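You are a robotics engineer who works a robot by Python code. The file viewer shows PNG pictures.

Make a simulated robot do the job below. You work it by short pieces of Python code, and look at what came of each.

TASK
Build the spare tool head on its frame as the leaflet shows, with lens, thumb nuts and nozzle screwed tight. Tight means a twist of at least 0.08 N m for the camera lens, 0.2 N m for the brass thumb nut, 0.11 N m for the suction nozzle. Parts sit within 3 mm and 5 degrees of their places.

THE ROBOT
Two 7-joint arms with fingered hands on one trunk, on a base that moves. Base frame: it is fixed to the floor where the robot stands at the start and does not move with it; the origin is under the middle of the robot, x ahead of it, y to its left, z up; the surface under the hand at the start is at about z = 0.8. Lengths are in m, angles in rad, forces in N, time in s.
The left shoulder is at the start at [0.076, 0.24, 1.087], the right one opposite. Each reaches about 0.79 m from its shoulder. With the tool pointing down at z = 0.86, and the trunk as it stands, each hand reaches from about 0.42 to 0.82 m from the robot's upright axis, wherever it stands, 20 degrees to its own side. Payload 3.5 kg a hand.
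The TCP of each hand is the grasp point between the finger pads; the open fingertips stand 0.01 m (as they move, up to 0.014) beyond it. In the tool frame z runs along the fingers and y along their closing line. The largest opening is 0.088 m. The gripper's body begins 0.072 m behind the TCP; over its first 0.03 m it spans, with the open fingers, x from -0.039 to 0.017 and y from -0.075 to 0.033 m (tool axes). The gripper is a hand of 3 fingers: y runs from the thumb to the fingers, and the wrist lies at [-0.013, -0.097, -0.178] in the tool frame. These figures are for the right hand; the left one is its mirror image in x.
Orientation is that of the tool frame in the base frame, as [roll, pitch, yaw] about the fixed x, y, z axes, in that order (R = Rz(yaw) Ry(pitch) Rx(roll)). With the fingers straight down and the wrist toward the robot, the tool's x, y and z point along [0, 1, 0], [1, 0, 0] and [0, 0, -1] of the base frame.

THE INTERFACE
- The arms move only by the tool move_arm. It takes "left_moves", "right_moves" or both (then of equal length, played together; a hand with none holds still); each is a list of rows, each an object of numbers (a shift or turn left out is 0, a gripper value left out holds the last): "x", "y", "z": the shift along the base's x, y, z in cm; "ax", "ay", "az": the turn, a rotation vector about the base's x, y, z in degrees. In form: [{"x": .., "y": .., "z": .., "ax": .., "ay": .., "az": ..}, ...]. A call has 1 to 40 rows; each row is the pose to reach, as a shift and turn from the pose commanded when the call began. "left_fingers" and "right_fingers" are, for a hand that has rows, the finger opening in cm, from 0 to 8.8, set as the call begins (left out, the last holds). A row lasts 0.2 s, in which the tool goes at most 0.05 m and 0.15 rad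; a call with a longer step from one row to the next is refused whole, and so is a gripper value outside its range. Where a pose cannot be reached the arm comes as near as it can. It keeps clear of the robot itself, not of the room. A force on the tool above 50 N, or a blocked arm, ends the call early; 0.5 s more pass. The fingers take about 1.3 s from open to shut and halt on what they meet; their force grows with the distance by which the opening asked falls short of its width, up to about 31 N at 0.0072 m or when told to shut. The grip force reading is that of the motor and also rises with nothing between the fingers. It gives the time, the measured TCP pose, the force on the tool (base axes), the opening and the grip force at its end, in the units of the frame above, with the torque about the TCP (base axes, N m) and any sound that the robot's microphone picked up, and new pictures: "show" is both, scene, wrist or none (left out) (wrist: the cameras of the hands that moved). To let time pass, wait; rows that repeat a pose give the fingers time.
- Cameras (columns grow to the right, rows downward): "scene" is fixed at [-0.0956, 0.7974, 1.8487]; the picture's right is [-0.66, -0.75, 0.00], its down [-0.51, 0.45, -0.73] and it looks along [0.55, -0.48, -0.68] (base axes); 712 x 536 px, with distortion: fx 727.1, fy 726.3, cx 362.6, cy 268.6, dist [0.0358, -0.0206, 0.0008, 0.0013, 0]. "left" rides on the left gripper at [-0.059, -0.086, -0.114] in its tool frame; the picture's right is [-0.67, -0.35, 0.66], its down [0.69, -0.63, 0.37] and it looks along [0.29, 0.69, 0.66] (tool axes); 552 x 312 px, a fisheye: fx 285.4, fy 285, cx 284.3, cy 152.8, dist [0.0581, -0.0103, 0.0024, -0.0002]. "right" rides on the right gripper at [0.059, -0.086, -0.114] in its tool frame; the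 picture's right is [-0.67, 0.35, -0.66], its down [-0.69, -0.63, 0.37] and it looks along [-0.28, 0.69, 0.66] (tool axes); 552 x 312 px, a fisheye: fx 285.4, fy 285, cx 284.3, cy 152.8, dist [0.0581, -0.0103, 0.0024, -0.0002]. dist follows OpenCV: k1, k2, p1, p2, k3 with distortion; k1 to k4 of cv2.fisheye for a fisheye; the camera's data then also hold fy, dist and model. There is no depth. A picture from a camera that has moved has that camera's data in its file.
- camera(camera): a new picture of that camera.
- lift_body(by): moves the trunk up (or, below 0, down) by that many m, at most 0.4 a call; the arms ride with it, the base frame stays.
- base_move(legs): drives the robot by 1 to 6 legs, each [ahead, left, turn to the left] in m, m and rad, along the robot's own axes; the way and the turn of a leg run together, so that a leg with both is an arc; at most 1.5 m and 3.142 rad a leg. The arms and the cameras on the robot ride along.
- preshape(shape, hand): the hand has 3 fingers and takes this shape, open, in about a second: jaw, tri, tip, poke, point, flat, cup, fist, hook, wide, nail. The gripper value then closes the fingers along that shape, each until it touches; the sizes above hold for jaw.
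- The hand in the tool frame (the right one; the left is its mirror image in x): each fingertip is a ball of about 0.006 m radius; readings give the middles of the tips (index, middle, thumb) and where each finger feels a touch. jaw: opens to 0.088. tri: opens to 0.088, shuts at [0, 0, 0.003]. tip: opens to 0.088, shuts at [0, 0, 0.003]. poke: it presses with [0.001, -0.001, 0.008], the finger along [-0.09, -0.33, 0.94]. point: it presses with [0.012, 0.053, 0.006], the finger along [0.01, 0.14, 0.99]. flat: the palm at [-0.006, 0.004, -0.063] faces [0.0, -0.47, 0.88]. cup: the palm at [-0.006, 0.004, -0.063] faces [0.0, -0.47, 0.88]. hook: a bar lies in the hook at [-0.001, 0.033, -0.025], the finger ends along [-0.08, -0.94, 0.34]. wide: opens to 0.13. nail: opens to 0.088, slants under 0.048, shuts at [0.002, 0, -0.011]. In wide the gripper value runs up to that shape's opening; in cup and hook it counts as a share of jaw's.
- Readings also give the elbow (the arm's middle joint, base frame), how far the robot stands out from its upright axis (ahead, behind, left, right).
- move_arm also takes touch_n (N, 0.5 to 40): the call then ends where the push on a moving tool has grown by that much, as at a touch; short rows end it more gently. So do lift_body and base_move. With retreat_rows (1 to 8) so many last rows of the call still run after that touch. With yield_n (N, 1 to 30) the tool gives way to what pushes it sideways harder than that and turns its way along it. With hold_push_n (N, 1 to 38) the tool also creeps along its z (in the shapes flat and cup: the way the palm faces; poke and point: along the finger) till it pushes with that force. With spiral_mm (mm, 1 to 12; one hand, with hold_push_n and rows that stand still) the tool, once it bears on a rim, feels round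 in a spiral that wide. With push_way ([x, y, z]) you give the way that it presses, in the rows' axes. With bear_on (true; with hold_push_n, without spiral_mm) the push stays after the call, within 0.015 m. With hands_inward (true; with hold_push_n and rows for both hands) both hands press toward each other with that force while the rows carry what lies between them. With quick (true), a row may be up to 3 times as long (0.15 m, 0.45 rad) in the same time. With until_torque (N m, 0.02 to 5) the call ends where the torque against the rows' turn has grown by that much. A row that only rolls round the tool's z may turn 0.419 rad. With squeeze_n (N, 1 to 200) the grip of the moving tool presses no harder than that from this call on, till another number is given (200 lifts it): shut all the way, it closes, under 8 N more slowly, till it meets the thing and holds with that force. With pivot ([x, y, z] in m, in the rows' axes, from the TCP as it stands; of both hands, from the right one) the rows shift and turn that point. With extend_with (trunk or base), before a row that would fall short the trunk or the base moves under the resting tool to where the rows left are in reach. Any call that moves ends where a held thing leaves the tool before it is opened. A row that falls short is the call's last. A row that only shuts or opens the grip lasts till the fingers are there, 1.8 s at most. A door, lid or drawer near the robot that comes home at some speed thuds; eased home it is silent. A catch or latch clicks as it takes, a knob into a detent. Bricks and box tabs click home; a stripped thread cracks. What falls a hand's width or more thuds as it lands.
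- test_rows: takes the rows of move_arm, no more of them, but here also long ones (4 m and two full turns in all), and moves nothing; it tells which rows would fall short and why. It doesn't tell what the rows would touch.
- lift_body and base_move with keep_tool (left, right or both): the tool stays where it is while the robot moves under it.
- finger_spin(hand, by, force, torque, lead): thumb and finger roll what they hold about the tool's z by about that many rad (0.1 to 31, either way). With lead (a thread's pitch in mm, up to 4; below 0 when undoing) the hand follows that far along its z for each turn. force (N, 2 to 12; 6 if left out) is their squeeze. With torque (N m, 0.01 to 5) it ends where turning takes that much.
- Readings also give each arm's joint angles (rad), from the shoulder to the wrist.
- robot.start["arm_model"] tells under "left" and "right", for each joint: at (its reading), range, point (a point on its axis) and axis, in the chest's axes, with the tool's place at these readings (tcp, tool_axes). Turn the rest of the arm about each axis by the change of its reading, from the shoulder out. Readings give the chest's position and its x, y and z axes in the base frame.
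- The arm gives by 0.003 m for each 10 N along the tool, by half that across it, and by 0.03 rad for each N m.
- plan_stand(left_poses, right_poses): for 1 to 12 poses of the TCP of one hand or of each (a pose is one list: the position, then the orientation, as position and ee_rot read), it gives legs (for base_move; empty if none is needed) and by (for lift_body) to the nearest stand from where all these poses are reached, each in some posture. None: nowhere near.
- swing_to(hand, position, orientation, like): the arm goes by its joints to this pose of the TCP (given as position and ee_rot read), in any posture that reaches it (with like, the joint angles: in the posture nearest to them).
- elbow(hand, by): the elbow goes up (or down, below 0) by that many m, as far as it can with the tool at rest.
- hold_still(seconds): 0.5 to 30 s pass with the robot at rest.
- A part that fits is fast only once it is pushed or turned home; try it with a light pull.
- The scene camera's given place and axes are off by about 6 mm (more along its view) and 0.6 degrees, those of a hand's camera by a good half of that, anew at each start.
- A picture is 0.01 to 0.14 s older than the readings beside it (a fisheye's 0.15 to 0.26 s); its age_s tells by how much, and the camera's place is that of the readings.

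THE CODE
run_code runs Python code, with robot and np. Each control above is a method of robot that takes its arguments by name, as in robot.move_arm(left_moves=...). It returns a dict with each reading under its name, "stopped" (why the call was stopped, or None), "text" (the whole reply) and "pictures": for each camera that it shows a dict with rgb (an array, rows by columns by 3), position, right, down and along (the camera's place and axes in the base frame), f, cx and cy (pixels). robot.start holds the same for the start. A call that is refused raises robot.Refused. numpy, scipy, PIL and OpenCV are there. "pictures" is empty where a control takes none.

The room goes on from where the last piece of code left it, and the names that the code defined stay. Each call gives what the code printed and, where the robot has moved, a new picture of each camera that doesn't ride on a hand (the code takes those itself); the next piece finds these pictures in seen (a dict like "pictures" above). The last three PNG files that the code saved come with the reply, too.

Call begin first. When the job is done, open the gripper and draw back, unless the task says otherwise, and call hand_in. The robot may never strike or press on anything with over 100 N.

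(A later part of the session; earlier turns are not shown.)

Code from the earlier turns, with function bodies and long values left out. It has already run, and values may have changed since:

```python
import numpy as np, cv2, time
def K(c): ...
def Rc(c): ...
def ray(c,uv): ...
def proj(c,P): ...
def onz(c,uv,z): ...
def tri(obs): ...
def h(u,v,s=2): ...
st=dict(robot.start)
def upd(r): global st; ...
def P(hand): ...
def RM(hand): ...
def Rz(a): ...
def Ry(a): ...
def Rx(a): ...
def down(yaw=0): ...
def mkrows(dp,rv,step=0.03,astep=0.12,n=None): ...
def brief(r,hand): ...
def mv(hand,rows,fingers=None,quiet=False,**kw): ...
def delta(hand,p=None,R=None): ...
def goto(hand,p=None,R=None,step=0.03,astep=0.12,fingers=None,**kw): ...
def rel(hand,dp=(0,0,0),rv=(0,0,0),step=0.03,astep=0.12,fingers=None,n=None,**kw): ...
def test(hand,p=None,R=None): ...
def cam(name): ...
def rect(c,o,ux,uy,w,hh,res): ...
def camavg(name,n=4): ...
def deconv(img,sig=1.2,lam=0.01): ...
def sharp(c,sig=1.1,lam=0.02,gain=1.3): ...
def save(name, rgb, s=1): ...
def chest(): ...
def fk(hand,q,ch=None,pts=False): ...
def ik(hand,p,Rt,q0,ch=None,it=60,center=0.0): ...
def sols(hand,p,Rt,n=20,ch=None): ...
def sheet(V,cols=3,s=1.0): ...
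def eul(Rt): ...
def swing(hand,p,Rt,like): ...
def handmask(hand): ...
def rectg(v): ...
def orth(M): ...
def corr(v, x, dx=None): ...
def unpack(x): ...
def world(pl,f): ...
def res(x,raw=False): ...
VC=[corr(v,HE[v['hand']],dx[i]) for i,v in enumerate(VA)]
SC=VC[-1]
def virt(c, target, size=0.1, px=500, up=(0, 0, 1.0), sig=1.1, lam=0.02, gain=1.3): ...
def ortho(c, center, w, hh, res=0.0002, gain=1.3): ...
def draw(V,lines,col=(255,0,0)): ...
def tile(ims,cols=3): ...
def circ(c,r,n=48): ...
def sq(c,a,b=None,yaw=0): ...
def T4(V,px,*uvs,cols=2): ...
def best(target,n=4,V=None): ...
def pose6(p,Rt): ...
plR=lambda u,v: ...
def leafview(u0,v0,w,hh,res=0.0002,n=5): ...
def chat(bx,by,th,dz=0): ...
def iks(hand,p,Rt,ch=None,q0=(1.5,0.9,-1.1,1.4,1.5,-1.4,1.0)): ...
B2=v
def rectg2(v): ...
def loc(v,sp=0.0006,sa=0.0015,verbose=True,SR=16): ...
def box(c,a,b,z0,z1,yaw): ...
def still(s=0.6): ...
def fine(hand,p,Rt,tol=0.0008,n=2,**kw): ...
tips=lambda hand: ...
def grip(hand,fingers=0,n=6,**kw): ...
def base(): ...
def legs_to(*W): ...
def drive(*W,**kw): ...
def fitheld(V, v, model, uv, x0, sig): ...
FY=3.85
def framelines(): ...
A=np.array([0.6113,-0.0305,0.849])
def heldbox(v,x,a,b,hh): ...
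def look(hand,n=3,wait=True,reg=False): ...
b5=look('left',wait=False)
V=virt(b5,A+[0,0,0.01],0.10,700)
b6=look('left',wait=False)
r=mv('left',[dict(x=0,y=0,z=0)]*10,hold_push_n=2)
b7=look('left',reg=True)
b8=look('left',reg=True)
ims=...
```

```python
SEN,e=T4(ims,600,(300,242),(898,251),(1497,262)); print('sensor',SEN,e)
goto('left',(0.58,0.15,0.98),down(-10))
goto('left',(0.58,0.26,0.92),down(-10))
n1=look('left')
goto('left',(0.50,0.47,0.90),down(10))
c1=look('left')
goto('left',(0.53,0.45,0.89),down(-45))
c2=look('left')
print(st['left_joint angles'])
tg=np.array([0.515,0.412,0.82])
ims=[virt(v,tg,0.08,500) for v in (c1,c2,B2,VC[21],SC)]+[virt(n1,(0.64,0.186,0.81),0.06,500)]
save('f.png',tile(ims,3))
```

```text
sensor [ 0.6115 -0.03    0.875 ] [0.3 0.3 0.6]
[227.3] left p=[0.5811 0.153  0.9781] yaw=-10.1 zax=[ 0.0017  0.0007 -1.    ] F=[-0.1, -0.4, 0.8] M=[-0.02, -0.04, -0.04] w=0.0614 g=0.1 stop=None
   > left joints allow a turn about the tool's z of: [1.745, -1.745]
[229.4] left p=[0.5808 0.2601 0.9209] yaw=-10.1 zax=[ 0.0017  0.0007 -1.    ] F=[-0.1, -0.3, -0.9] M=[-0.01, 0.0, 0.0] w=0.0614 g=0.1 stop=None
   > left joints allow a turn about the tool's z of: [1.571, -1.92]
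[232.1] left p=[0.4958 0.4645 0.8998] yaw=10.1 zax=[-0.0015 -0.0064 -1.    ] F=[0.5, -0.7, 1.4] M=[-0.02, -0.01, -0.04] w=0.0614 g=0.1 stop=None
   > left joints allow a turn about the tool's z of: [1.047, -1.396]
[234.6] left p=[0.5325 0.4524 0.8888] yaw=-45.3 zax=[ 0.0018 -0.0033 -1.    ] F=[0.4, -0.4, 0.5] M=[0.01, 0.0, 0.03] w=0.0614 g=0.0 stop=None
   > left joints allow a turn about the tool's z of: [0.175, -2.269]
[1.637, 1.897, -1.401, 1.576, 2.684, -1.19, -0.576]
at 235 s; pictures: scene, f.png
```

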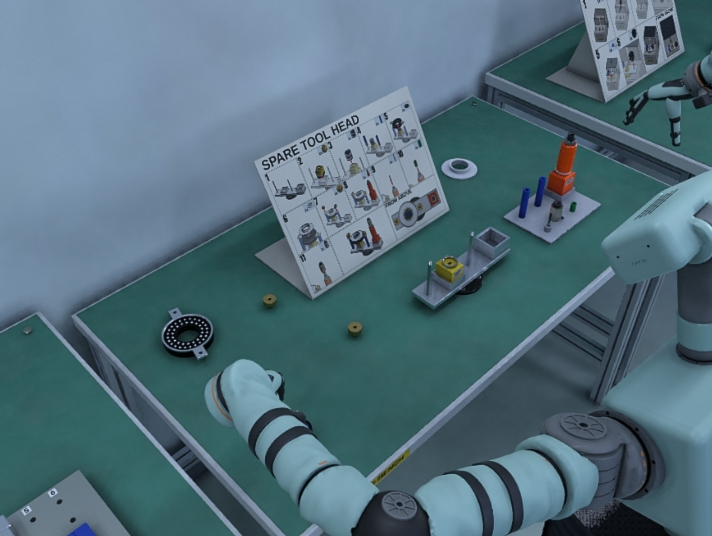

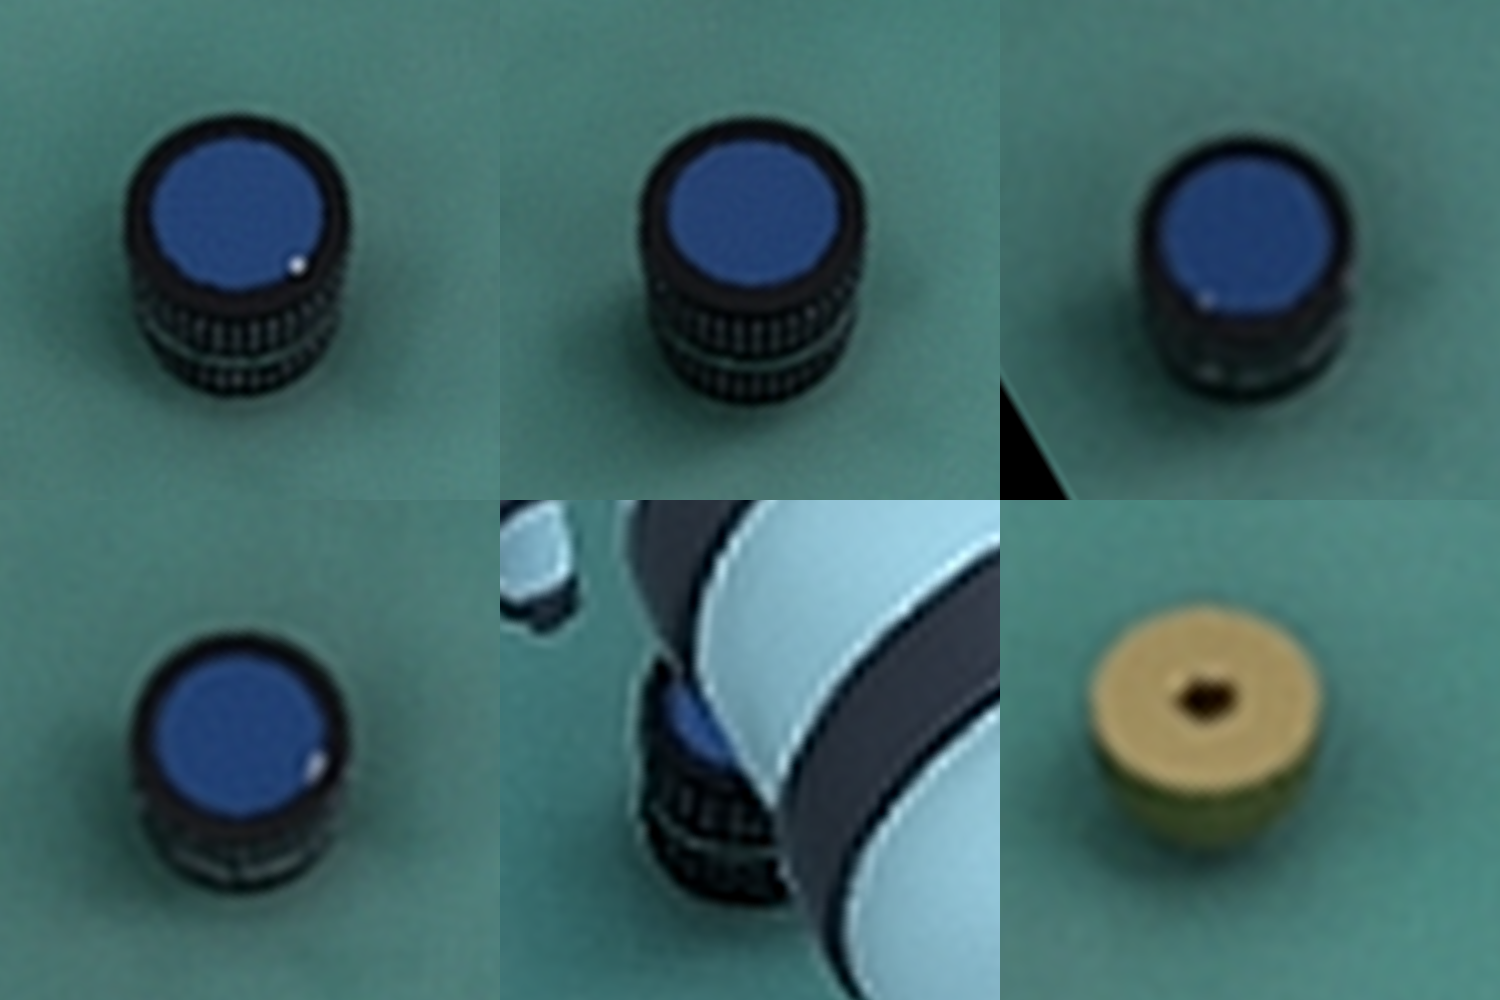

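```python
LT,e=T4(ims,500,(237,214),(753,212),(1246,236),(240,735),cols=3); print(LT,e)
print('dia',np.linalg.norm(onz(ims[0],(124,222),LT[2]-0.001)-onz(ims[0],(352,222),LT[2]-0.001)))
o=[draw(V,[circ(LT-[0,0,0.001],0.016),circ((LT[0],LT[1],0.802),0.016)]) for V in ims[:3]]
goto('left',(0.53,0.38,0.92),down(-10))
for shp in ('tip','tri','nail','jaw'):
    r=upd(robot.preshape(shape=shp,hand='left'))
    grip('left',4.0,n=6,quiet=True,squeeze_n=200); still()
    print(shp,st['left_fingertips'],st['left_gripper_width'])
    v=look('left',wait=False); o.append(draw(virt(v,P('left'),0.10,500),[[t] for t in tips('left')]))
save('f.png',tile(o,4))
```

```text
[0.5123 0.4136 0.8357] [0.4 0.5 0.9 0.2]
dia 0.034077974455872975
[236.8] left p=[0.5294 0.3786 0.9196] yaw=-9.7 zax=[-0.0002  0.0021 -1.    ] F=[-0.1, -0.7, -0.8] M=[-0.01, 0.03, 0.03] w=0.0614 g=0.1 stop=None
   > left joints allow a turn about the tool's z of: [1.047, -1.571]
tip [[0.0002, 0.0256, 0.0034], [0.0079, -0.0028, -0.0397], [0.0002, -0.0265, 0.0029]] 0.0395
tri [[-0.0069, 0.0264, 0.0024], [0.0069, 0.0259, 0.0038], [0.0, -0.0262, 0.0022]] 0.0398
nail [[-0.0015, 0.026, -0.0115], [0.0087, -0.0024, -0.0387], [-0.0013, -0.0267, -0.0112]] 0.0399
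jaw [[-0.0054, 0.0249, 0.0032], [0.009, 0.027, 0.0032], [-0.0002, -0.0277, 0.0016]] 0.0398
at 252 s; pictures: scene, f.png
```

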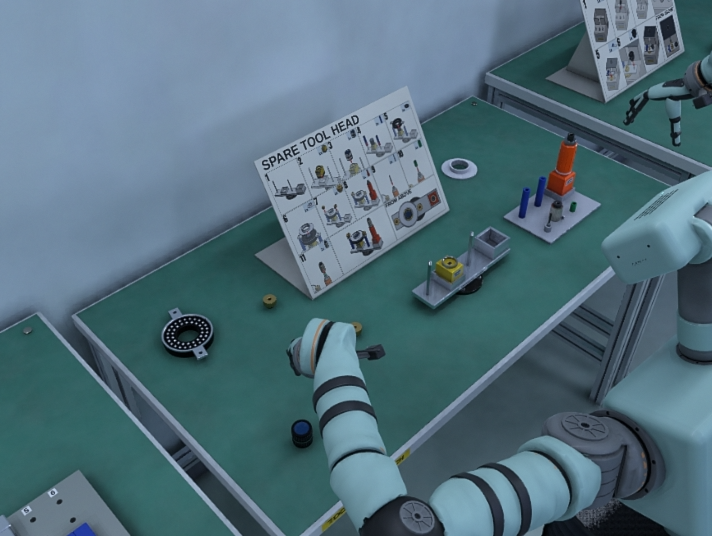

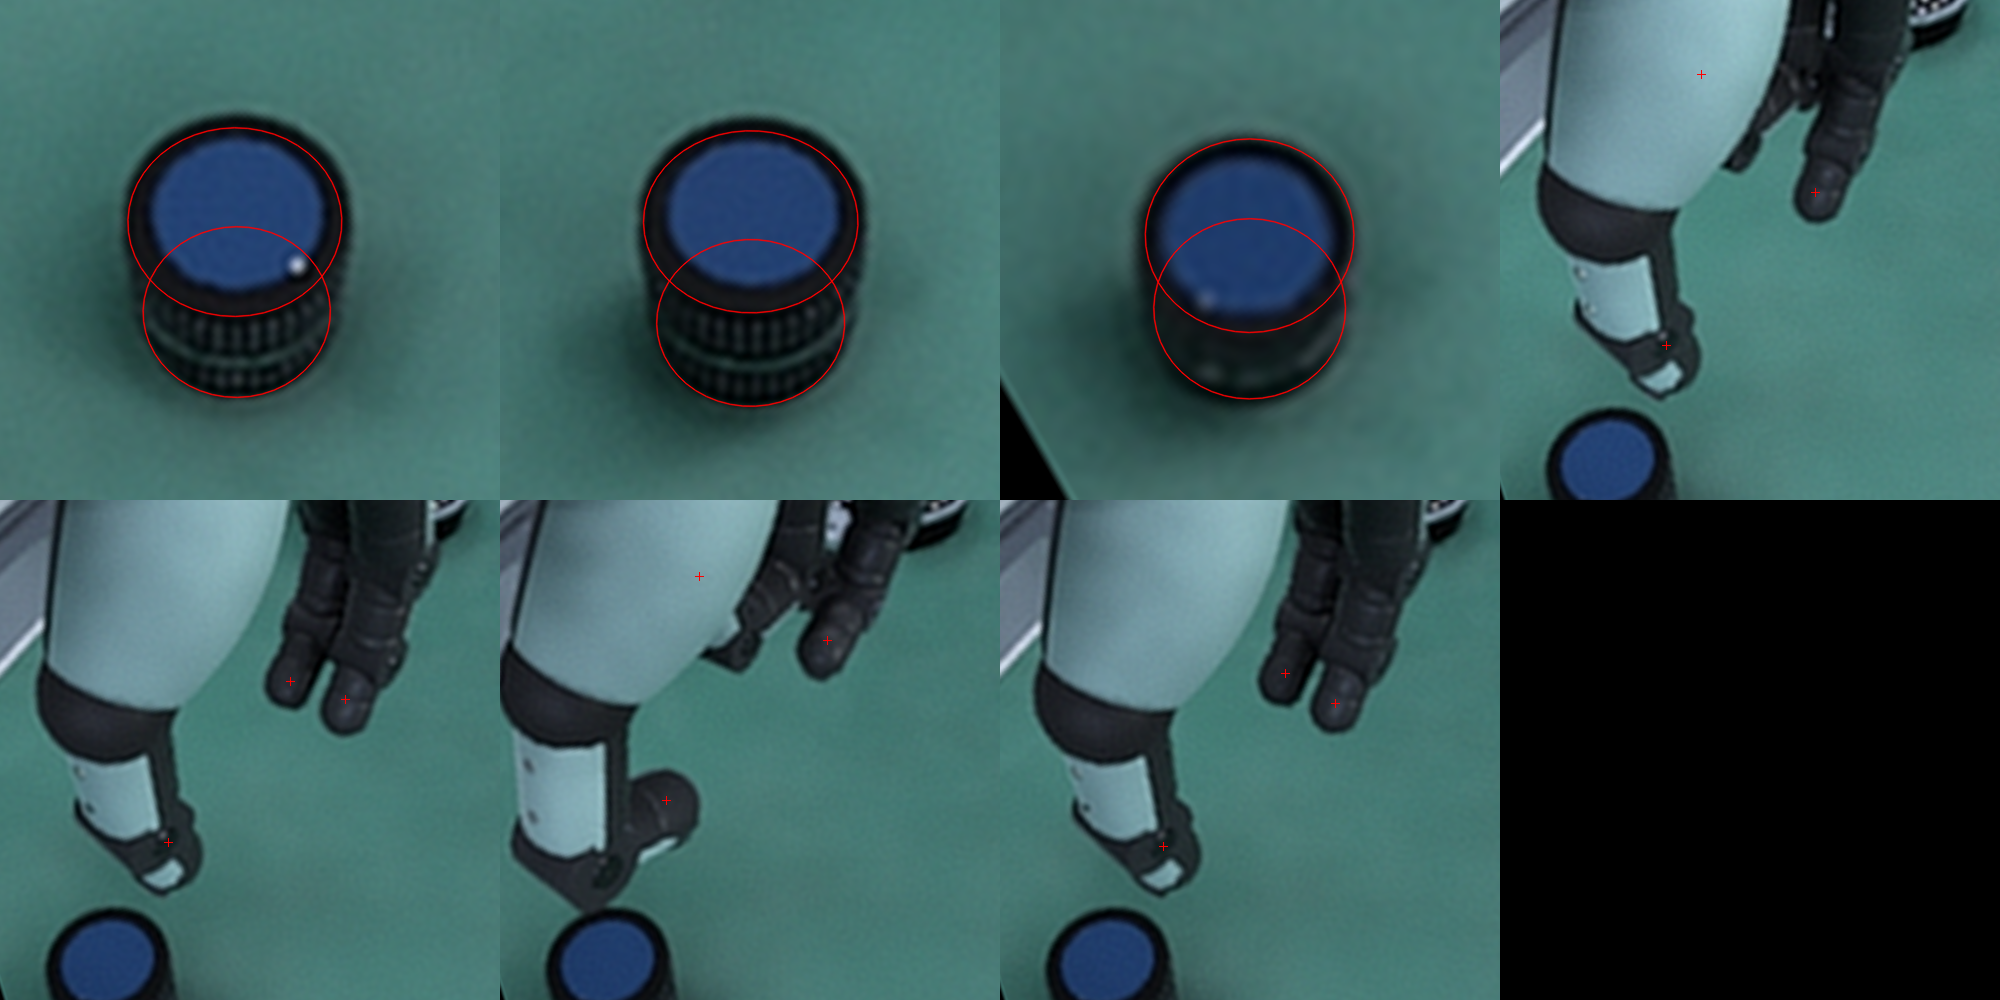

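```python
upd(robot.preshape(shape='tri',hand='left'))
goto('left',(LT[0],LT[1],0.88),down(-5),fingers=5.2,step=0.015)
fine('left',(LT[0],LT[1],0.85),down(-5),step=0.01)
r=goto('left',(LT[0],LT[1],0.827),down(-5),step=0.006,touch_n=4)
if not r['stopped']:
    r=grip('left',0,squeeze_n=14)
    still(); GZ=P('left')[2]; print(P('left'))
    r=rel('left',(0,0,0.04),step=0.01)
    c3=look('left'); brief(st,'left')
    V=virt(c3,P('left')-[0,0,0.01],0.08,700,gain=2); save('f.png',V['rgb'])
```

```text
[254.6] left p=[0.5126 0.414  0.8801] yaw=-5.3 zax=[-0.0005  0.0011 -1.    ] F=[-0.1, 1.2, 0.5] M=[-0.02, 0.01, 0.03] w=0.0497 g=0.0 stop=None
   > left joints allow a turn about the tool's z of: [1.047, -1.571]
[258.1] left p=[0.5136 0.4141 0.8507] yaw=-4.9 zax=[-0.0006  0.0001 -1.    ] F=[0.6, -0.4, 0.1] M=[0.0, -0.02, 0.01] w=0.0526 g=0.0 stop=None
[259.6] left p=[0.5112 0.4124 0.827 ] yaw=-4.9 zax=[-0.0006  0.0001 -1.    ] F=[-0.4, 0.1, 0.0] M=[0.0, 0.0, 0.01] w=0.0526 g=0.2 stop=None
   > left joints allow a turn about the tool's z of: [1.222, -1.571]
[261.7] left p=[0.5112 0.4125 0.8271] yaw=-4.9 zax=[-0.0006  0.0001 -1.    ] F=[1.3, 0.1, 0.6] M=[0.0, -0.02, -0.02] w=0.0258 g=9.9 stop=None
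   > left_touch: [[-0.0047, 0.0133, 0.0035], [0.0063, 0.0152, 0.0026], [-0.0002, -0.0183, 0.0025]]
   > left joints allow a turn about the tool's z of: [1.222, -1.571]
[0.5112 0.4125 0.8271]
[263.6] left p=[0.5123 0.4154 0.8675] yaw=-4.9 zax=[-0.0006  0.0001 -1.    ] F=[-0.2, 0.2, -1.2] M=[-0.02, 0.01, 0.05] w=0.0251 g=14.0 stop=None
   > left_touch: [[-0.0063, 0.0135, 0.0029], [0.0087, 0.0147, 0.0029], [-0.0003, -0.018, 0.0025]]
   > left joints allow a turn about the tool's z of: [1.047, -1.571]
[264.2] left p=[0.5122 0.4147 0.8684] yaw=-4.9 zax=[-0.0006  0.0001 -1.    ] F=[0.0, 0.1, -1.0] M=[-0.01, 0.01, 0.02] w=0.0251 g=13.5 stop=None
   > left_touch: [[-0.006, 0.0144, 0.0032], [0.0091, 0.0153, 0.0033], [-0.0003, -0.0182, 0.0031]]
at 264 s; pictures: scene, f.png
```

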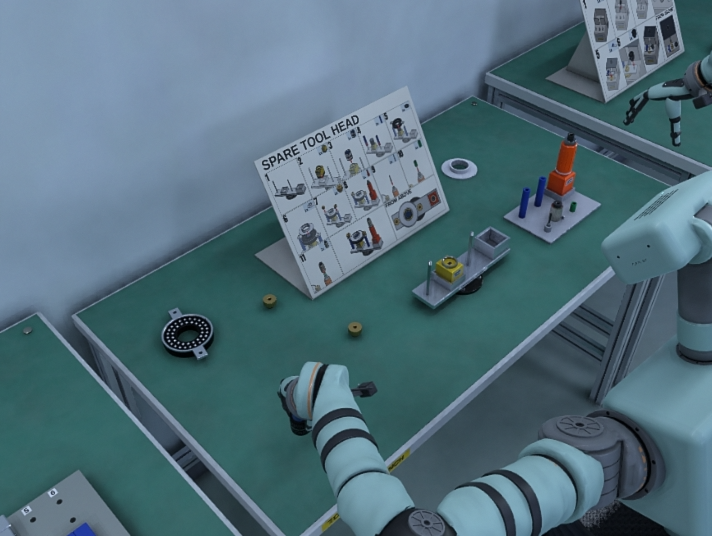

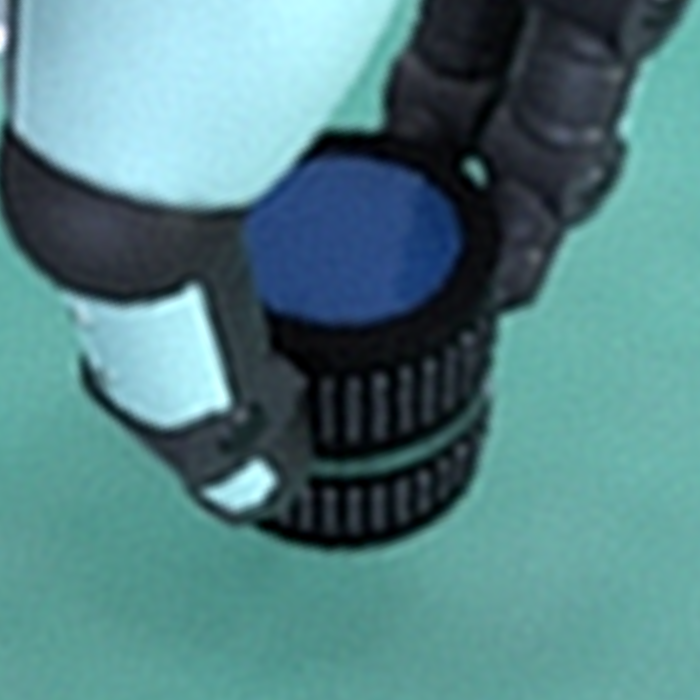

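```python
def intool(V,v,uv,tz):
    o=v['R'].T@(V['position']-v['tcp']); d=v['R'].T@ray(V,uv); return o+d*(tz-o[2])/d[2]
def tcirc(v,c,r): return circ(c,r)@v['R'].T+v['tcp']
lc=intool(V,c3,(352,239),-(0.8357-GZ)); print(lc)
save('f.png',draw(V,[tcirc(c3,lc,0.013),tcirc(c3,lc+[0,0,0.001],0.017),tcirc(c3,lc+[0,0,0.031],0.017),tcirc(c3,lc+[0,0,0.034],0.0127)])['rgb'])
goto('left',(0.56,0.25,0.975),down(10),step=0.025)
goto('left',(0.60,0.03,0.975),down(30),step=0.025)
print(st['left_joint angles'])
for yaw in (50,30,0,-60,-90,-110): print(yaw,iks('left',[0.6115,-0.03,0.905],down(yaw),q0=st['left_joint angles']))
```

```text
[ 0.0002 -0.0011 -0.0086]
[266.5] left p=[0.5604 0.2501 0.9762] yaw=9.8 zax=[ 0.0009  0.0042 -1.    ] F=[0.6, -0.1, -0.3] M=[0.01, -0.01, 0.01] w=0.0242 g=13.3 stop=None
   > left_touch: [[-0.006, 0.0136, 0.0035], [0.0067, 0.0145, 0.0039], [0.0014, -0.0178, 0.0034]]
   > left joints allow a turn about the tool's z of: [1.745, -1.571]
[268.8] left p=[0.601  0.0256 0.9729] yaw=30.0 zax=[ 0.007  -0.0029 -1.    ] F=[-0.6, -0.3, -0.9] M=[-0.03, -0.01, 0.0] w=0.0243 g=14.1 stop=None
   > left_touch: [[-0.0065, 0.0142, 0.0026], [0.0069, 0.0152, 0.0042], [-0.0006, -0.0173, 0.0031]]
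   > left joints allow a turn about the tool's z of: [2.618, -0.698]
[2.279, 0.71, -1.468, 1.543, 2.096, -2.114, 2.515]
50 (array([ 2.39,  0.35, -1.85,  1.17,  2.3 , -1.94,  2.71]), np.float64(0.0), np.float64(0.3), array([0.4 , 0.15, 1.14]))
30 (array([ 2.28,  0.49, -1.66,  1.38,  2.  , -1.86,  2.47]), np.float64(0.0), np.float64(0.53), array([0.41, 0.19, 1.13]))
0 (array([ 2.04,  0.65, -1.33,  1.57,  1.67, -1.75,  1.94]), np.float64(0.0), np.float64(0.93), array([0.43, 0.26, 1.08]))
-60 (array([ 1.7 ,  0.65, -0.86,  1.46,  1.82, -1.52,  0.51]), np.float64(0.0), np.float64(1.04), array([0.43, 0.29, 0.99]))
-90 (array([ 1.67,  0.48, -0.63,  1.17,  2.1 , -1.83, -0.05]), np.float64(0.0), np.float64(0.76), array([0.43, 0.25, 0.97]))
-110 (array([ 1.74,  0.36, -0.56,  0.9 ,  2.3 , -2.12, -0.33]), np.float64(0.0), np.float64(0.57), array([0.44, 0.21, 0.98]))
at 269 s; pictures: scene, f.png
```

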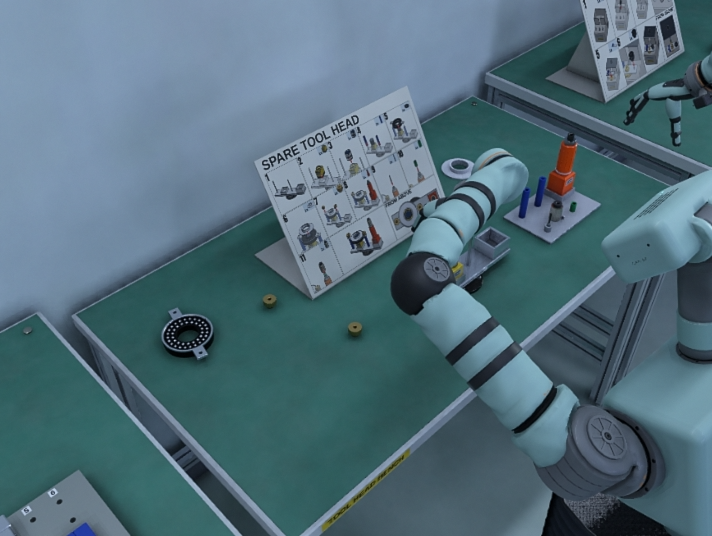

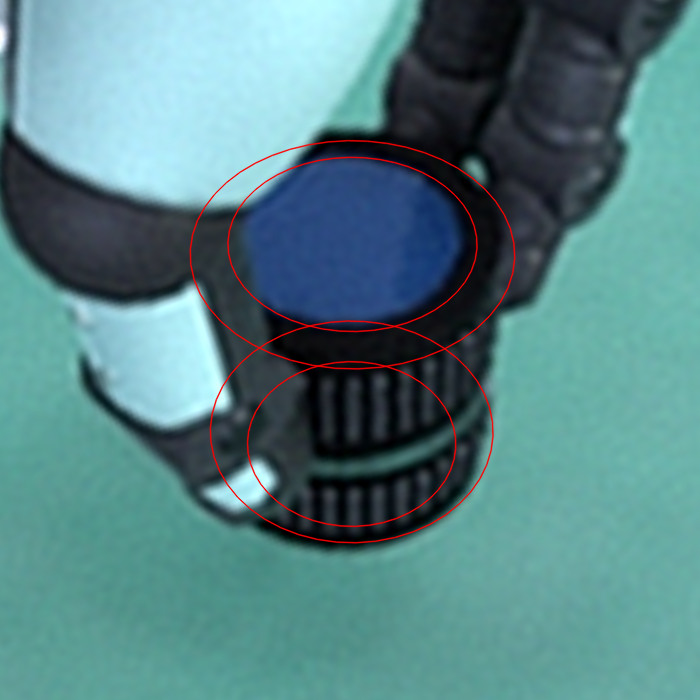

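```python
lc=np.array([0.0007,-0.0015,0])
Rt=down(30); AX=np.array([0.6115,-0.0301,0.880]); tgt=AX-Rt@lc
goto('left',(tgt[0],tgt[1],0.965),Rt,step=0.02,quiet=True)
fine('left',(tgt[0],tgt[1],0.915),Rt,step=0.01,touch_n=4)
c4=look('left',wait=False,reg=True)
V=virt(c4,AX+[0,0,0.012],0.08,700,gain=1.7)
save('f.png',tile([V,draw(draw(V,[circ(AX,0.0155),circ(AX,0.0127)]+box(A,0.042,0.034,0.8314,0.875,FY)[1:2]),[tcirc(c4,lc+[0,0,-0.0086],0.012),tcirc(c4,lc+[0,0,0.0235],0.0165)],(0,255,255))],2))
print(c4['tcp']+c4['R']@(lc+[0,0,0.026])-AX)
```

```text
[275.5] left p=[ 0.6122 -0.0305  0.9147] yaw=29.6 zax=[ 0.0015 -0.0014 -1.    ] F=[-0.1, -0.3, -0.5] M=[-0.01, 0.01, 0.04] w=0.0251 g=13.8 stop=None
   > left_touch: [[-0.0049, 0.0137, 0.0032], [0.0056, 0.0152, 0.0032], [0.0001, -0.0181, 0.0035]]
loc n 37 d mm/mrad [ 1.   0.8 -0.4 -0.1  0.2 -0.1] rms 0.094
[-0.0003  0.0008  0.0084]
at 276 s; pictures: scene, f.png
```

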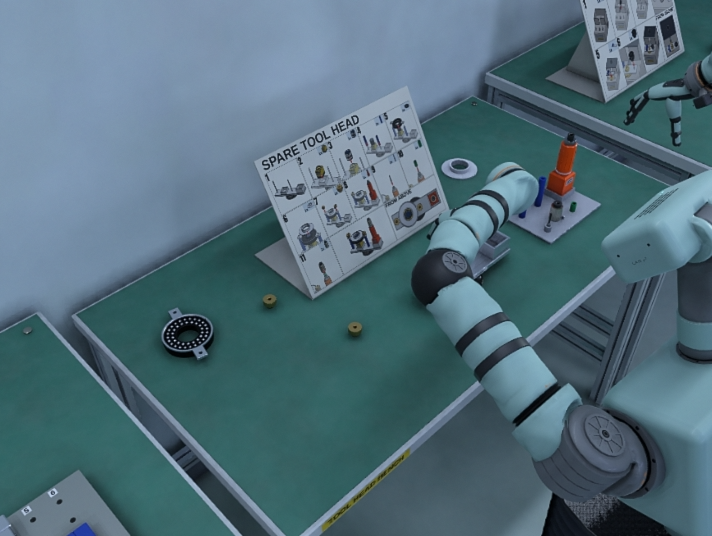

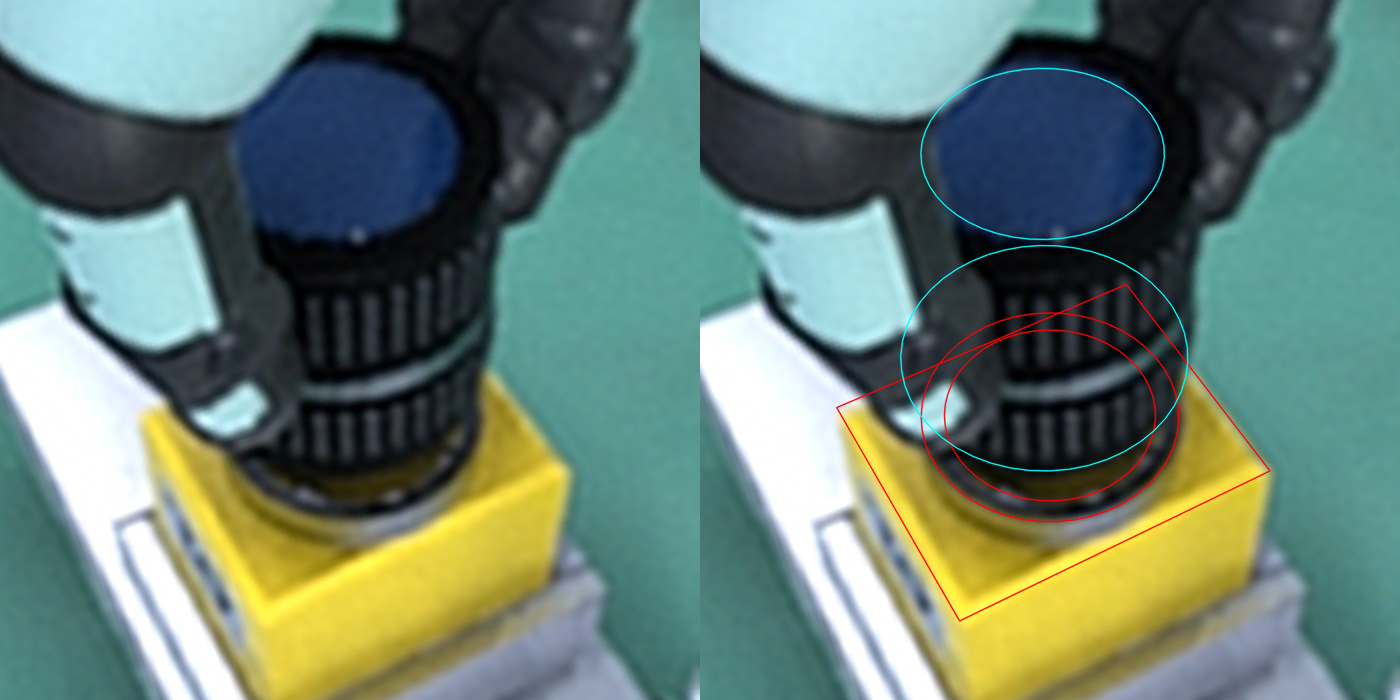

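```python
def rep(hand,s=0.5):
    r=still(s); Rr=RM(hand)
    print(f"  {hand} p={P(hand)} yaw={np.degrees(np.arctan2(Rr[1,1],Rr[0,1])):.1f} tilt={Rr[:2,2]} F={r[hand+'_ft_force']} Fm={r.get(hand+'_mean force')} M={r[hand+'_moment']} w={r[hand+'_gripper_width']} g={r[hand+'_grasp_force']}")
    return r
rel('left',(0.0005,-0.0008,-0.002),step=0.002,quiet=True)
r=rel('left',(0,0,-0.016),step=0.001,touch_n=3); rep('left')
r=mv('left',[dict(x=0,y=0,z=0)]*6,hold_push_n=4); rep('left')
c5=look('left',wait=False,reg=True)
V=virt(c5,AX+[0,0,0.012],0.08,700,gain=1.7)
save('f.png',tile([V,draw(draw(V,[circ(AX,0.0155),circ(AX,0.0127)]+box(A,0.042,0.034,0.8314,0.875,FY)[1:2]),[tcirc(c5,lc+[0,0,-0.0086],0.012),tcirc(c5,lc+[0,0,0.0235],0.0165)],(0,255,255))],2))
print(c5['tcp']+c5['R']@(lc+[0,0,0.026])-AX)
```

```text
[278.1] left p=[ 0.6145 -0.0295  0.9087] yaw=29.6 zax=[ 0.0015 -0.0014 -1.    ] F=[-0.4, -0.8, -0.1] M=[-0.01, 0.02, -0.03] w=0.0247 g=13.7 stop=stopped in row 6 (left hand): the force on the tool changed by as much as was asked; the commanded pose now lies on the row's line, as far along as the tool got
   > left_touch: [[-0.0062, 0.0135, 0.003], [0.0066, 0.0155, 0.0026], [0.0006, -0.0184, 0.0029]]
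   > left joints allow a turn about the tool's z of: [2.793, -0.698]
   > stopped in row 6 (left hand): the force on the tool changed by as much as was asked; the commanded pose now lies on the row's line, as far along as the tool got
  left p=[ 0.6145 -0.0295  0.9087] yaw=29.6 tilt=[ 0.0015 -0.0014] F=[0.5, -0.5, -0.2] Fm=[0.5, -0.64, 0.47] M=[0.0, 0.01, -0.05] w=0.0247 g=13.8
[280.1] left p=[ 0.6135 -0.0296  0.9096] yaw=29.6 zax=[ 0.0037 -0.0013 -1.    ] F=[0.6, -0.9, 2.8] M=[-0.02, 0.02, -0.05] w=0.0247 g=14.4 stop=None
   > left_touch: [[-0.0058, 0.0138, 0.0031], [0.007, 0.0147, 0.0026], [-0.0008, -0.0176, 0.0029]]
   > left joints allow a turn about the tool's z of: [2.793, -0.698]
  left p=[ 0.6135 -0.0295  0.9096] yaw=29.6 tilt=[ 0.0015 -0.0014] F=[1.1, -0.7, 1.8] Fm=[1.21, -0.84, 2.83] M=[0.05, -0.02, -0.04] w=0.0247 g=13.8
loc n 32 d mm/mrad [ 0.8  0.  -0.2 -0.3  0.2 -0.6] rms 0.064
[0.0004 0.0002 0.0027]
at 281 s; pictures: scene, f.png
```

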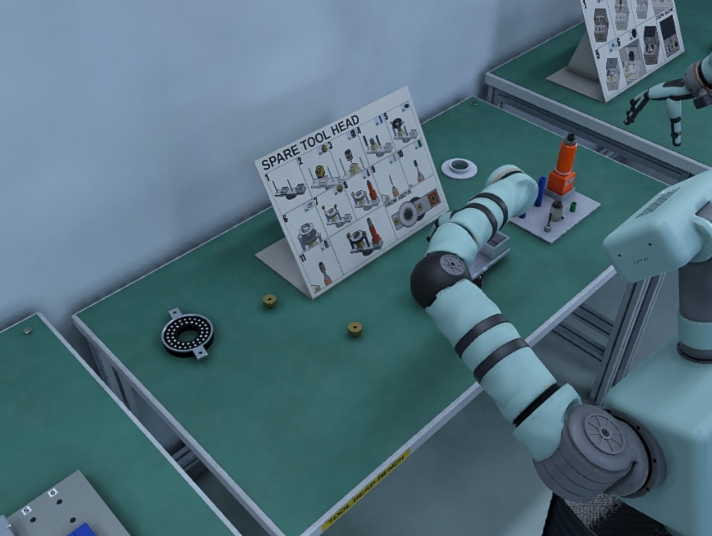

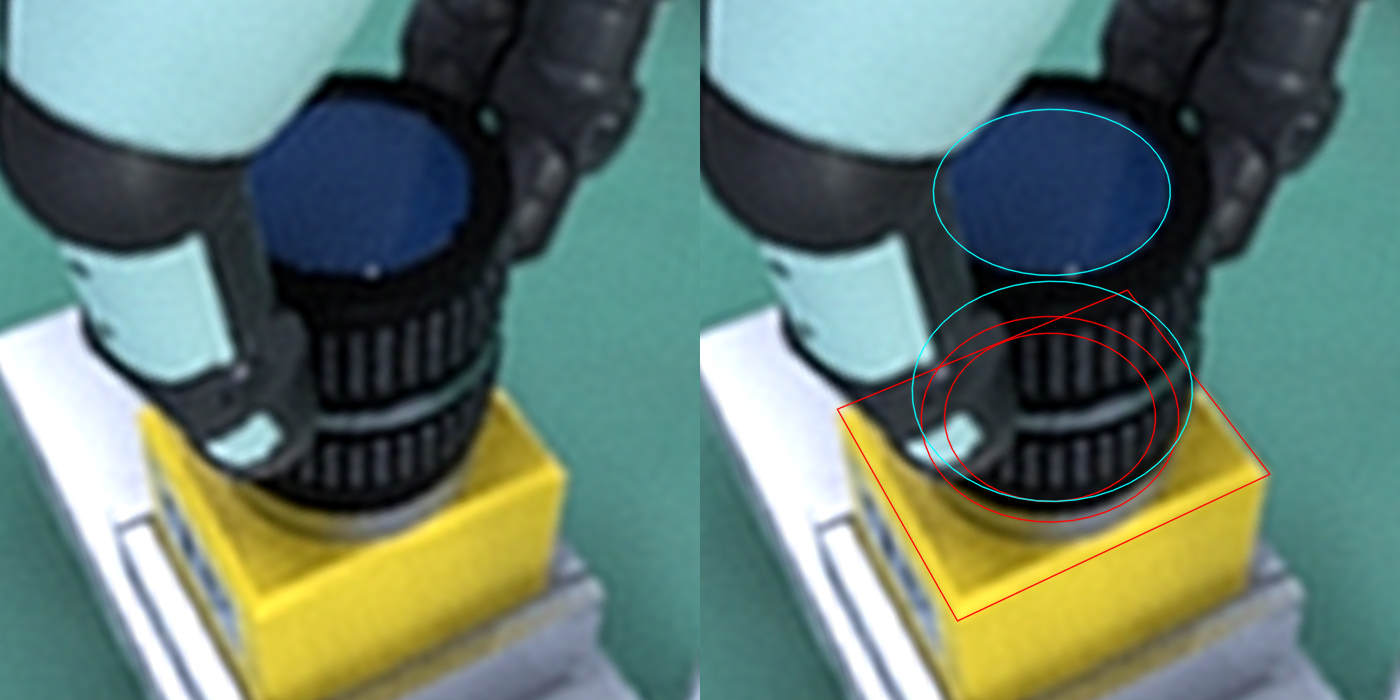

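```python
def turn(hand,deg,c=(0,0,0),per=6,**kw):
    n=int(np.ceil(abs(deg)/per)); rows=[dict(az=float(deg*i/n)) for i in range(1,n+1)]
    pv=[float(x) for x in RM(hand)@np.array(c,float)]
    r=mv(hand,rows,quiet=True,pivot=pv,**kw)
    ex=[l for l in r['text'].split('\n') if l and not l.startswith(('t:','left_','right_','trunk','robot x','stands','chest')) and 'joints allow' not in l]
    print('turn',deg,'M',r[hand+'_moment'],'F',r[hand+'_ft_force'],'stop',r['stopped'],ex); return r
rel('left',(-0.0007,0.0003,0),quiet=True); rep('left')
for i in range(4):
    r=turn('left',-30,lc,per=4,hold_push_n=4,until_torque=0.12); rep('left')
    if r['stopped']: break
c5=look('left',wait=False,reg=True)
V=virt(c5,AX+[0,0,0.012],0.08,700,gain=1.7)
save('f.png',tile([V,draw(draw(V,[circ(AX,0.0155),circ(AX,0.0127)]+box(A,0.042,0.034,0.8314,0.875,FY)[1:2]),[tcirc(c5,lc+[0,0,-0.0086],0.012),tcirc(c5,lc+[0,0,0.0235],0.0165)],(0,255,255))],2))
print(c5['tcp']+c5['R']@(lc+[0,0,0.026])-AX)
```

```text
left p=[ 0.6131 -0.0293  0.9074] yaw=29.6 tilt=[ 0.002  -0.0023] F=[2.8, -1.3, 2.6] Fm=[2.46, -1.5, 2.51] M=[0.04, -0.05, -0.02] w=0.0247 g=14.0
turn -30 M [0.01, -0.05, 0.03] F [2.7, -0.2, 1.7] stop None []
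  left p=[ 0.6122 -0.0305  0.9094] yaw=-0.2 tilt=[-0.0006  0.007 ] F=[2.4, -0.6, 2.8] Fm=[2.01, -1.12, 2.29] M=[-0.02, -0.04, 0.03] w=0.0247 g=13.7
turn -30 M [-0.02, -0.03, 0.0] F [1.3, -1.7, 2.7] stop None []
  left p=[ 0.6113 -0.0293  0.909 ] yaw=-30.2 tilt=[0.0048 0.003 ] F=[0.8, -2.1, 2.4] Fm=[0.02, -1.64, 2.69] M=[0.0, -0.02, 0.04] w=0.0248 g=14.1
turn -30 M [-0.02, 0.02, 0.0] F [0.3, -2.1, 3.6] stop None []
  left p=[ 0.6107 -0.0308  0.9077] yaw=-60.3 tilt=[0.0058 0.004 ] F=[-1.2, -2.3, 3.2] Fm=[-0.39, -1.97, 3.5] M=[-0.01, -0.01, 0.01] w=0.0247 g=13.3
turn -30 M [0.0, -0.04, 0.01] F [0.6, 0.4, 3.2] stop None []
  left p=[ 0.6105 -0.0302  0.9087] yaw=-89.9 tilt=[-0.003   0.0006] F=[1.1, -0.6, 1.9] Fm=[0.42, -0.22, 3.05] M=[-0.07, 0.01, 0.04] w=0.0247 g=13.4
loc: too few 0
[-0.0008  0.0013  0.0022]
at 292 s; pictures: scene, f.png
```

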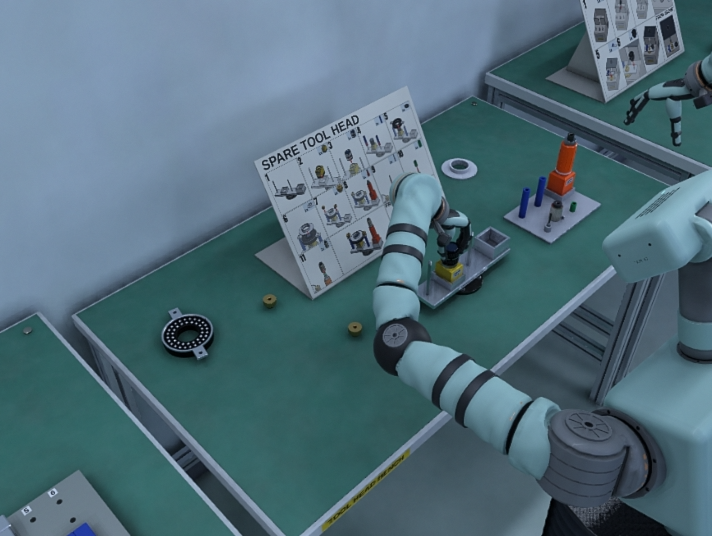

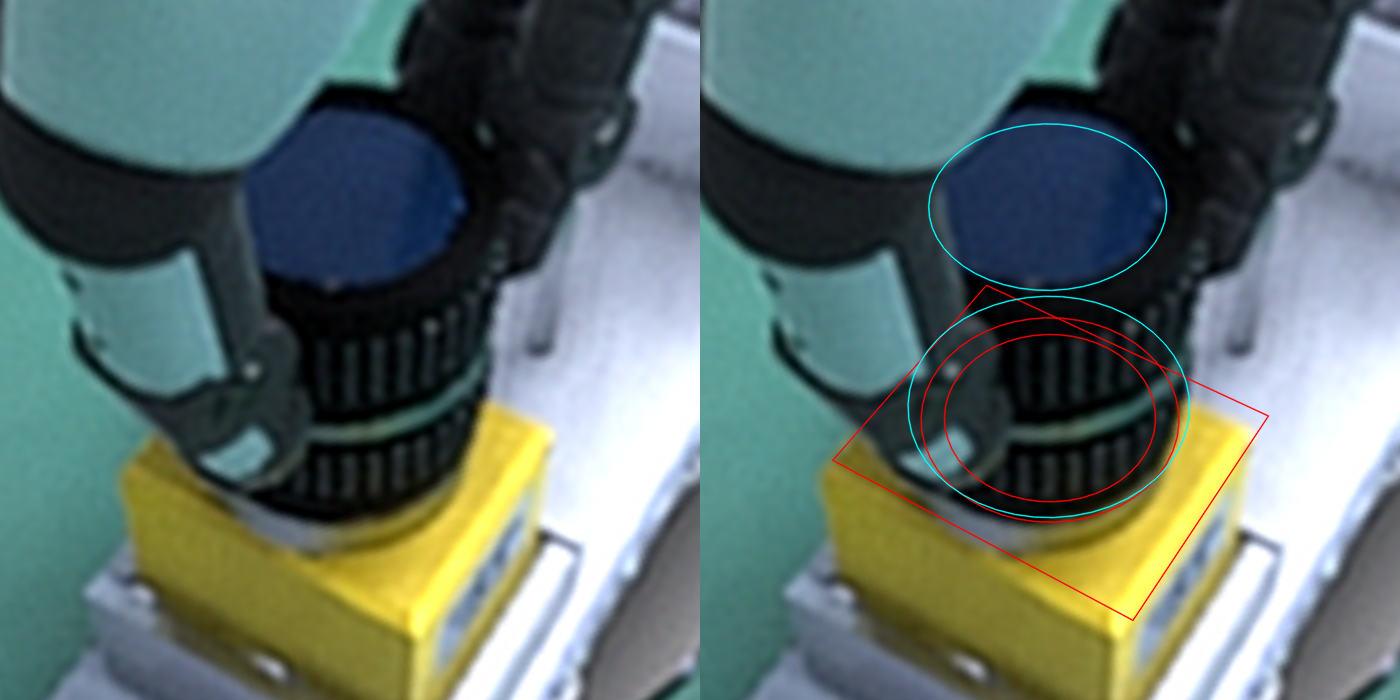

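```python
for i in range(4):
    rel('left',(0,0,0.0015),quiet=True); r=rep('left',0.8)
    if r['left_mean force'][2]<-3: break
c6=look('left',wait=False)
V2=virt(c6,AX+[0,0,0.012],0.08,700,gain=1.7)
save('f.png',tile([V,V2],2))
```

```text
left p=[ 0.6103 -0.03    0.909 ] yaw=-89.9 tilt=[-0.003   0.0006] F=[0.3, -1.1, -0.1] Fm=[0.25, -0.68, 0.28] M=[-0.01, -0.02, 0.01] w=0.0247 g=13.6
  left p=[ 0.6107 -0.0318  0.9089] yaw=-90.2 tilt=[-0.002  -0.0026] F=[0.1, -0.1, -1.5] Fm=[0.07, 0.28, -1.59] M=[0.03, 0.0, -0.03] w=0.0249 g=14.5
  left p=[ 0.6097 -0.0308  0.911 ] yaw=-90.2 tilt=[-0.002  -0.0026] F=[0.8, -0.6, -2.4] Fm=[0.5, -0.01, -1.41] M=[0.01, 0.01, 0.0] w=0.0249 g=13.8
  left p=[ 0.6109 -0.0301  0.9127] yaw=-90.2 tilt=[-0.002  -0.0026] F=[-0.2, 0.8, -2.0] Fm=[0.05, -0.07, -1.79] M=[-0.01, 0.0, 0.03] w=0.0249 g=13.7
at 297 s; pictures: scene, f.png
```

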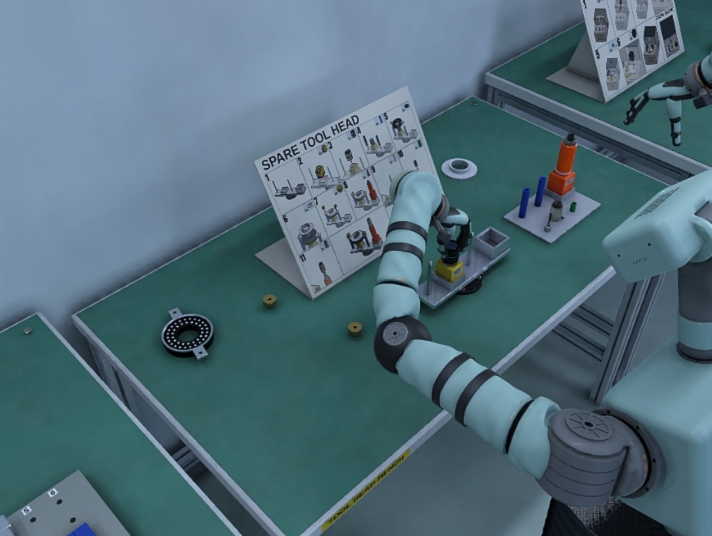

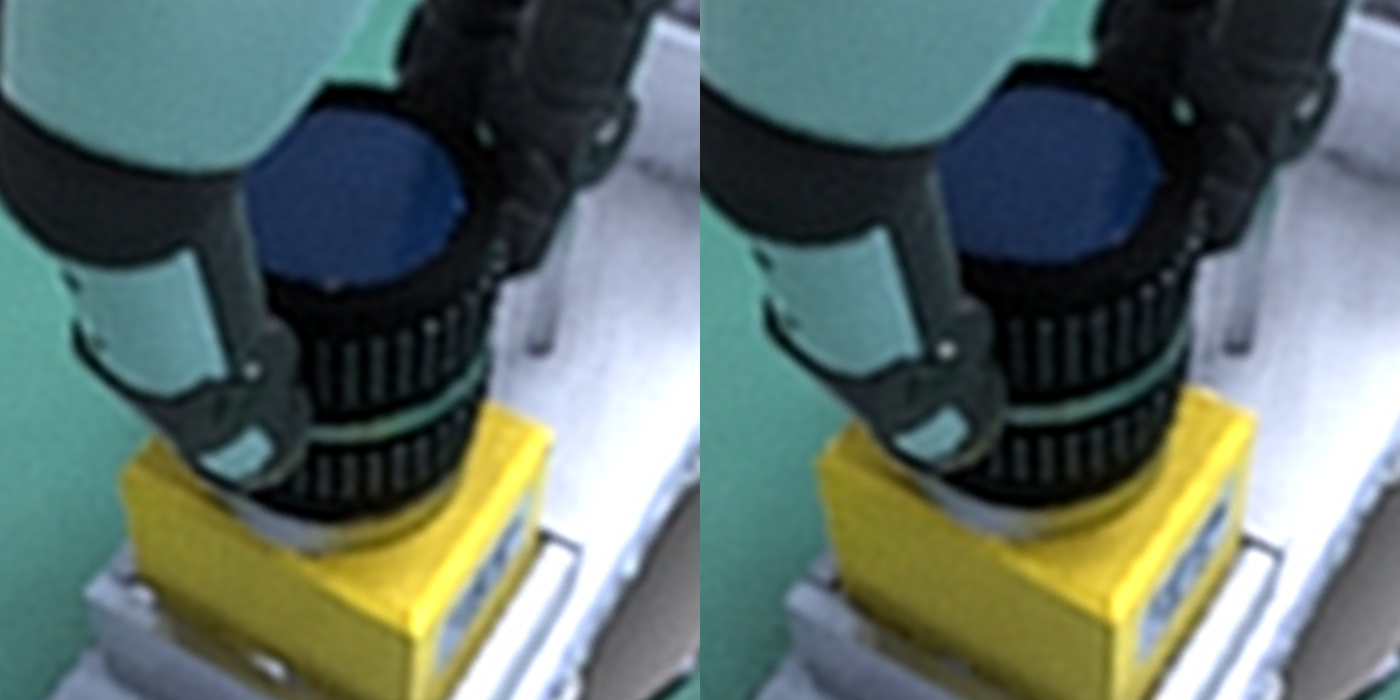

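```python
def meanM(hand,n=8):
    M=[];Fs=[]
    for i in range(n):
        r=still(0.5); M.append(r[hand+'_moment']); Fs.append(r[hand+'_ft_force'])
    print('  mean M',np.mean(M,0),'F',np.mean(Fs,0)); return np.mean(M,0)
def regrip(hand,ax,z,c,yaw,op,sq):
    mv(hand,[dict(x=0)]*4,hold_push_n=1,quiet=True)
    grip(hand,op,n=3,quiet=True)
    Rt=down(yaw); p=np.array([ax[0],ax[1],z])-Rt@np.array([c[0],c[1],0])
    goto(hand,p,Rt,astep=0.1,quiet=True); still(0.5)
    if np.linalg.norm(delta(hand,p,Rt)[0])>0.001: goto(hand,p,Rt,quiet=True)
    grip(hand,0,n=8,squeeze_n=sq,quiet=True); return rep(hand)
r=rel('left',(0,0,-0.008),step=0.001,touch_n=3,quiet=True); rep('left')
total=120
for k in range(2):
    regrip('left',(0.6112,-0.0302),0.908,lc,30,4.6,8)
    r=turn('left',-120,lc,per=3.1,hold_push_n=3,until_torque=0.10); rep('left')
    if r['stopped']: break
```

```text
left p=[ 0.6098 -0.0304  0.9088] yaw=-90.2 tilt=[-0.002  -0.0026] F=[-0.3, -0.7, 0.0] Fm=[-0.5, 0.79, 0.16] M=[-0.05, -0.04, 0.01] w=0.0245 g=13.8
  left p=[ 0.6121 -0.0297  0.9069] yaw=29.9 tilt=[0.0005 0.0003] F=[0.2, -0.1, 0.3] Fm=[0.03, 0.02, -0.31] M=[0.0, 0.0, 0.02] w=0.0269 g=5.9
turn -120 M [0.03, -0.07, 0.0] F [2.3, 2.4, 3.0] stop None []
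  left p=[ 0.609  -0.0322  0.9065] yaw=-89.8 tilt=[-0.004   0.0016] F=[1.2, 2.2, 2.5] Fm=[1.88, 1.45, 1.96] M=[0.03, 0.01, 0.0] w=0.028 g=7.9
  left p=[ 0.6123 -0.031   0.9088] yaw=30.0 tilt=[0.0002 0.0048] F=[1.0, 0.0, 0.2] Fm=[0.56, 0.24, -0.19] M=[-0.01, -0.01, -0.03] w=0.0281 g=7.9
turn -120 M [0.07, 0.04, 0.04] F [-1.0, 1.1, 1.9] stop None []
  left p=[ 0.6105 -0.0314  0.9081] yaw=-89.9 tilt=[-0.005   0.0046] F=[-1.3, 3.0, 2.5] Fm=[-1.06, 1.72, 0.97] M=[0.07, -0.02, 0.0] w=0.0285 g=8.6
at 340 s; pictures: scene
```

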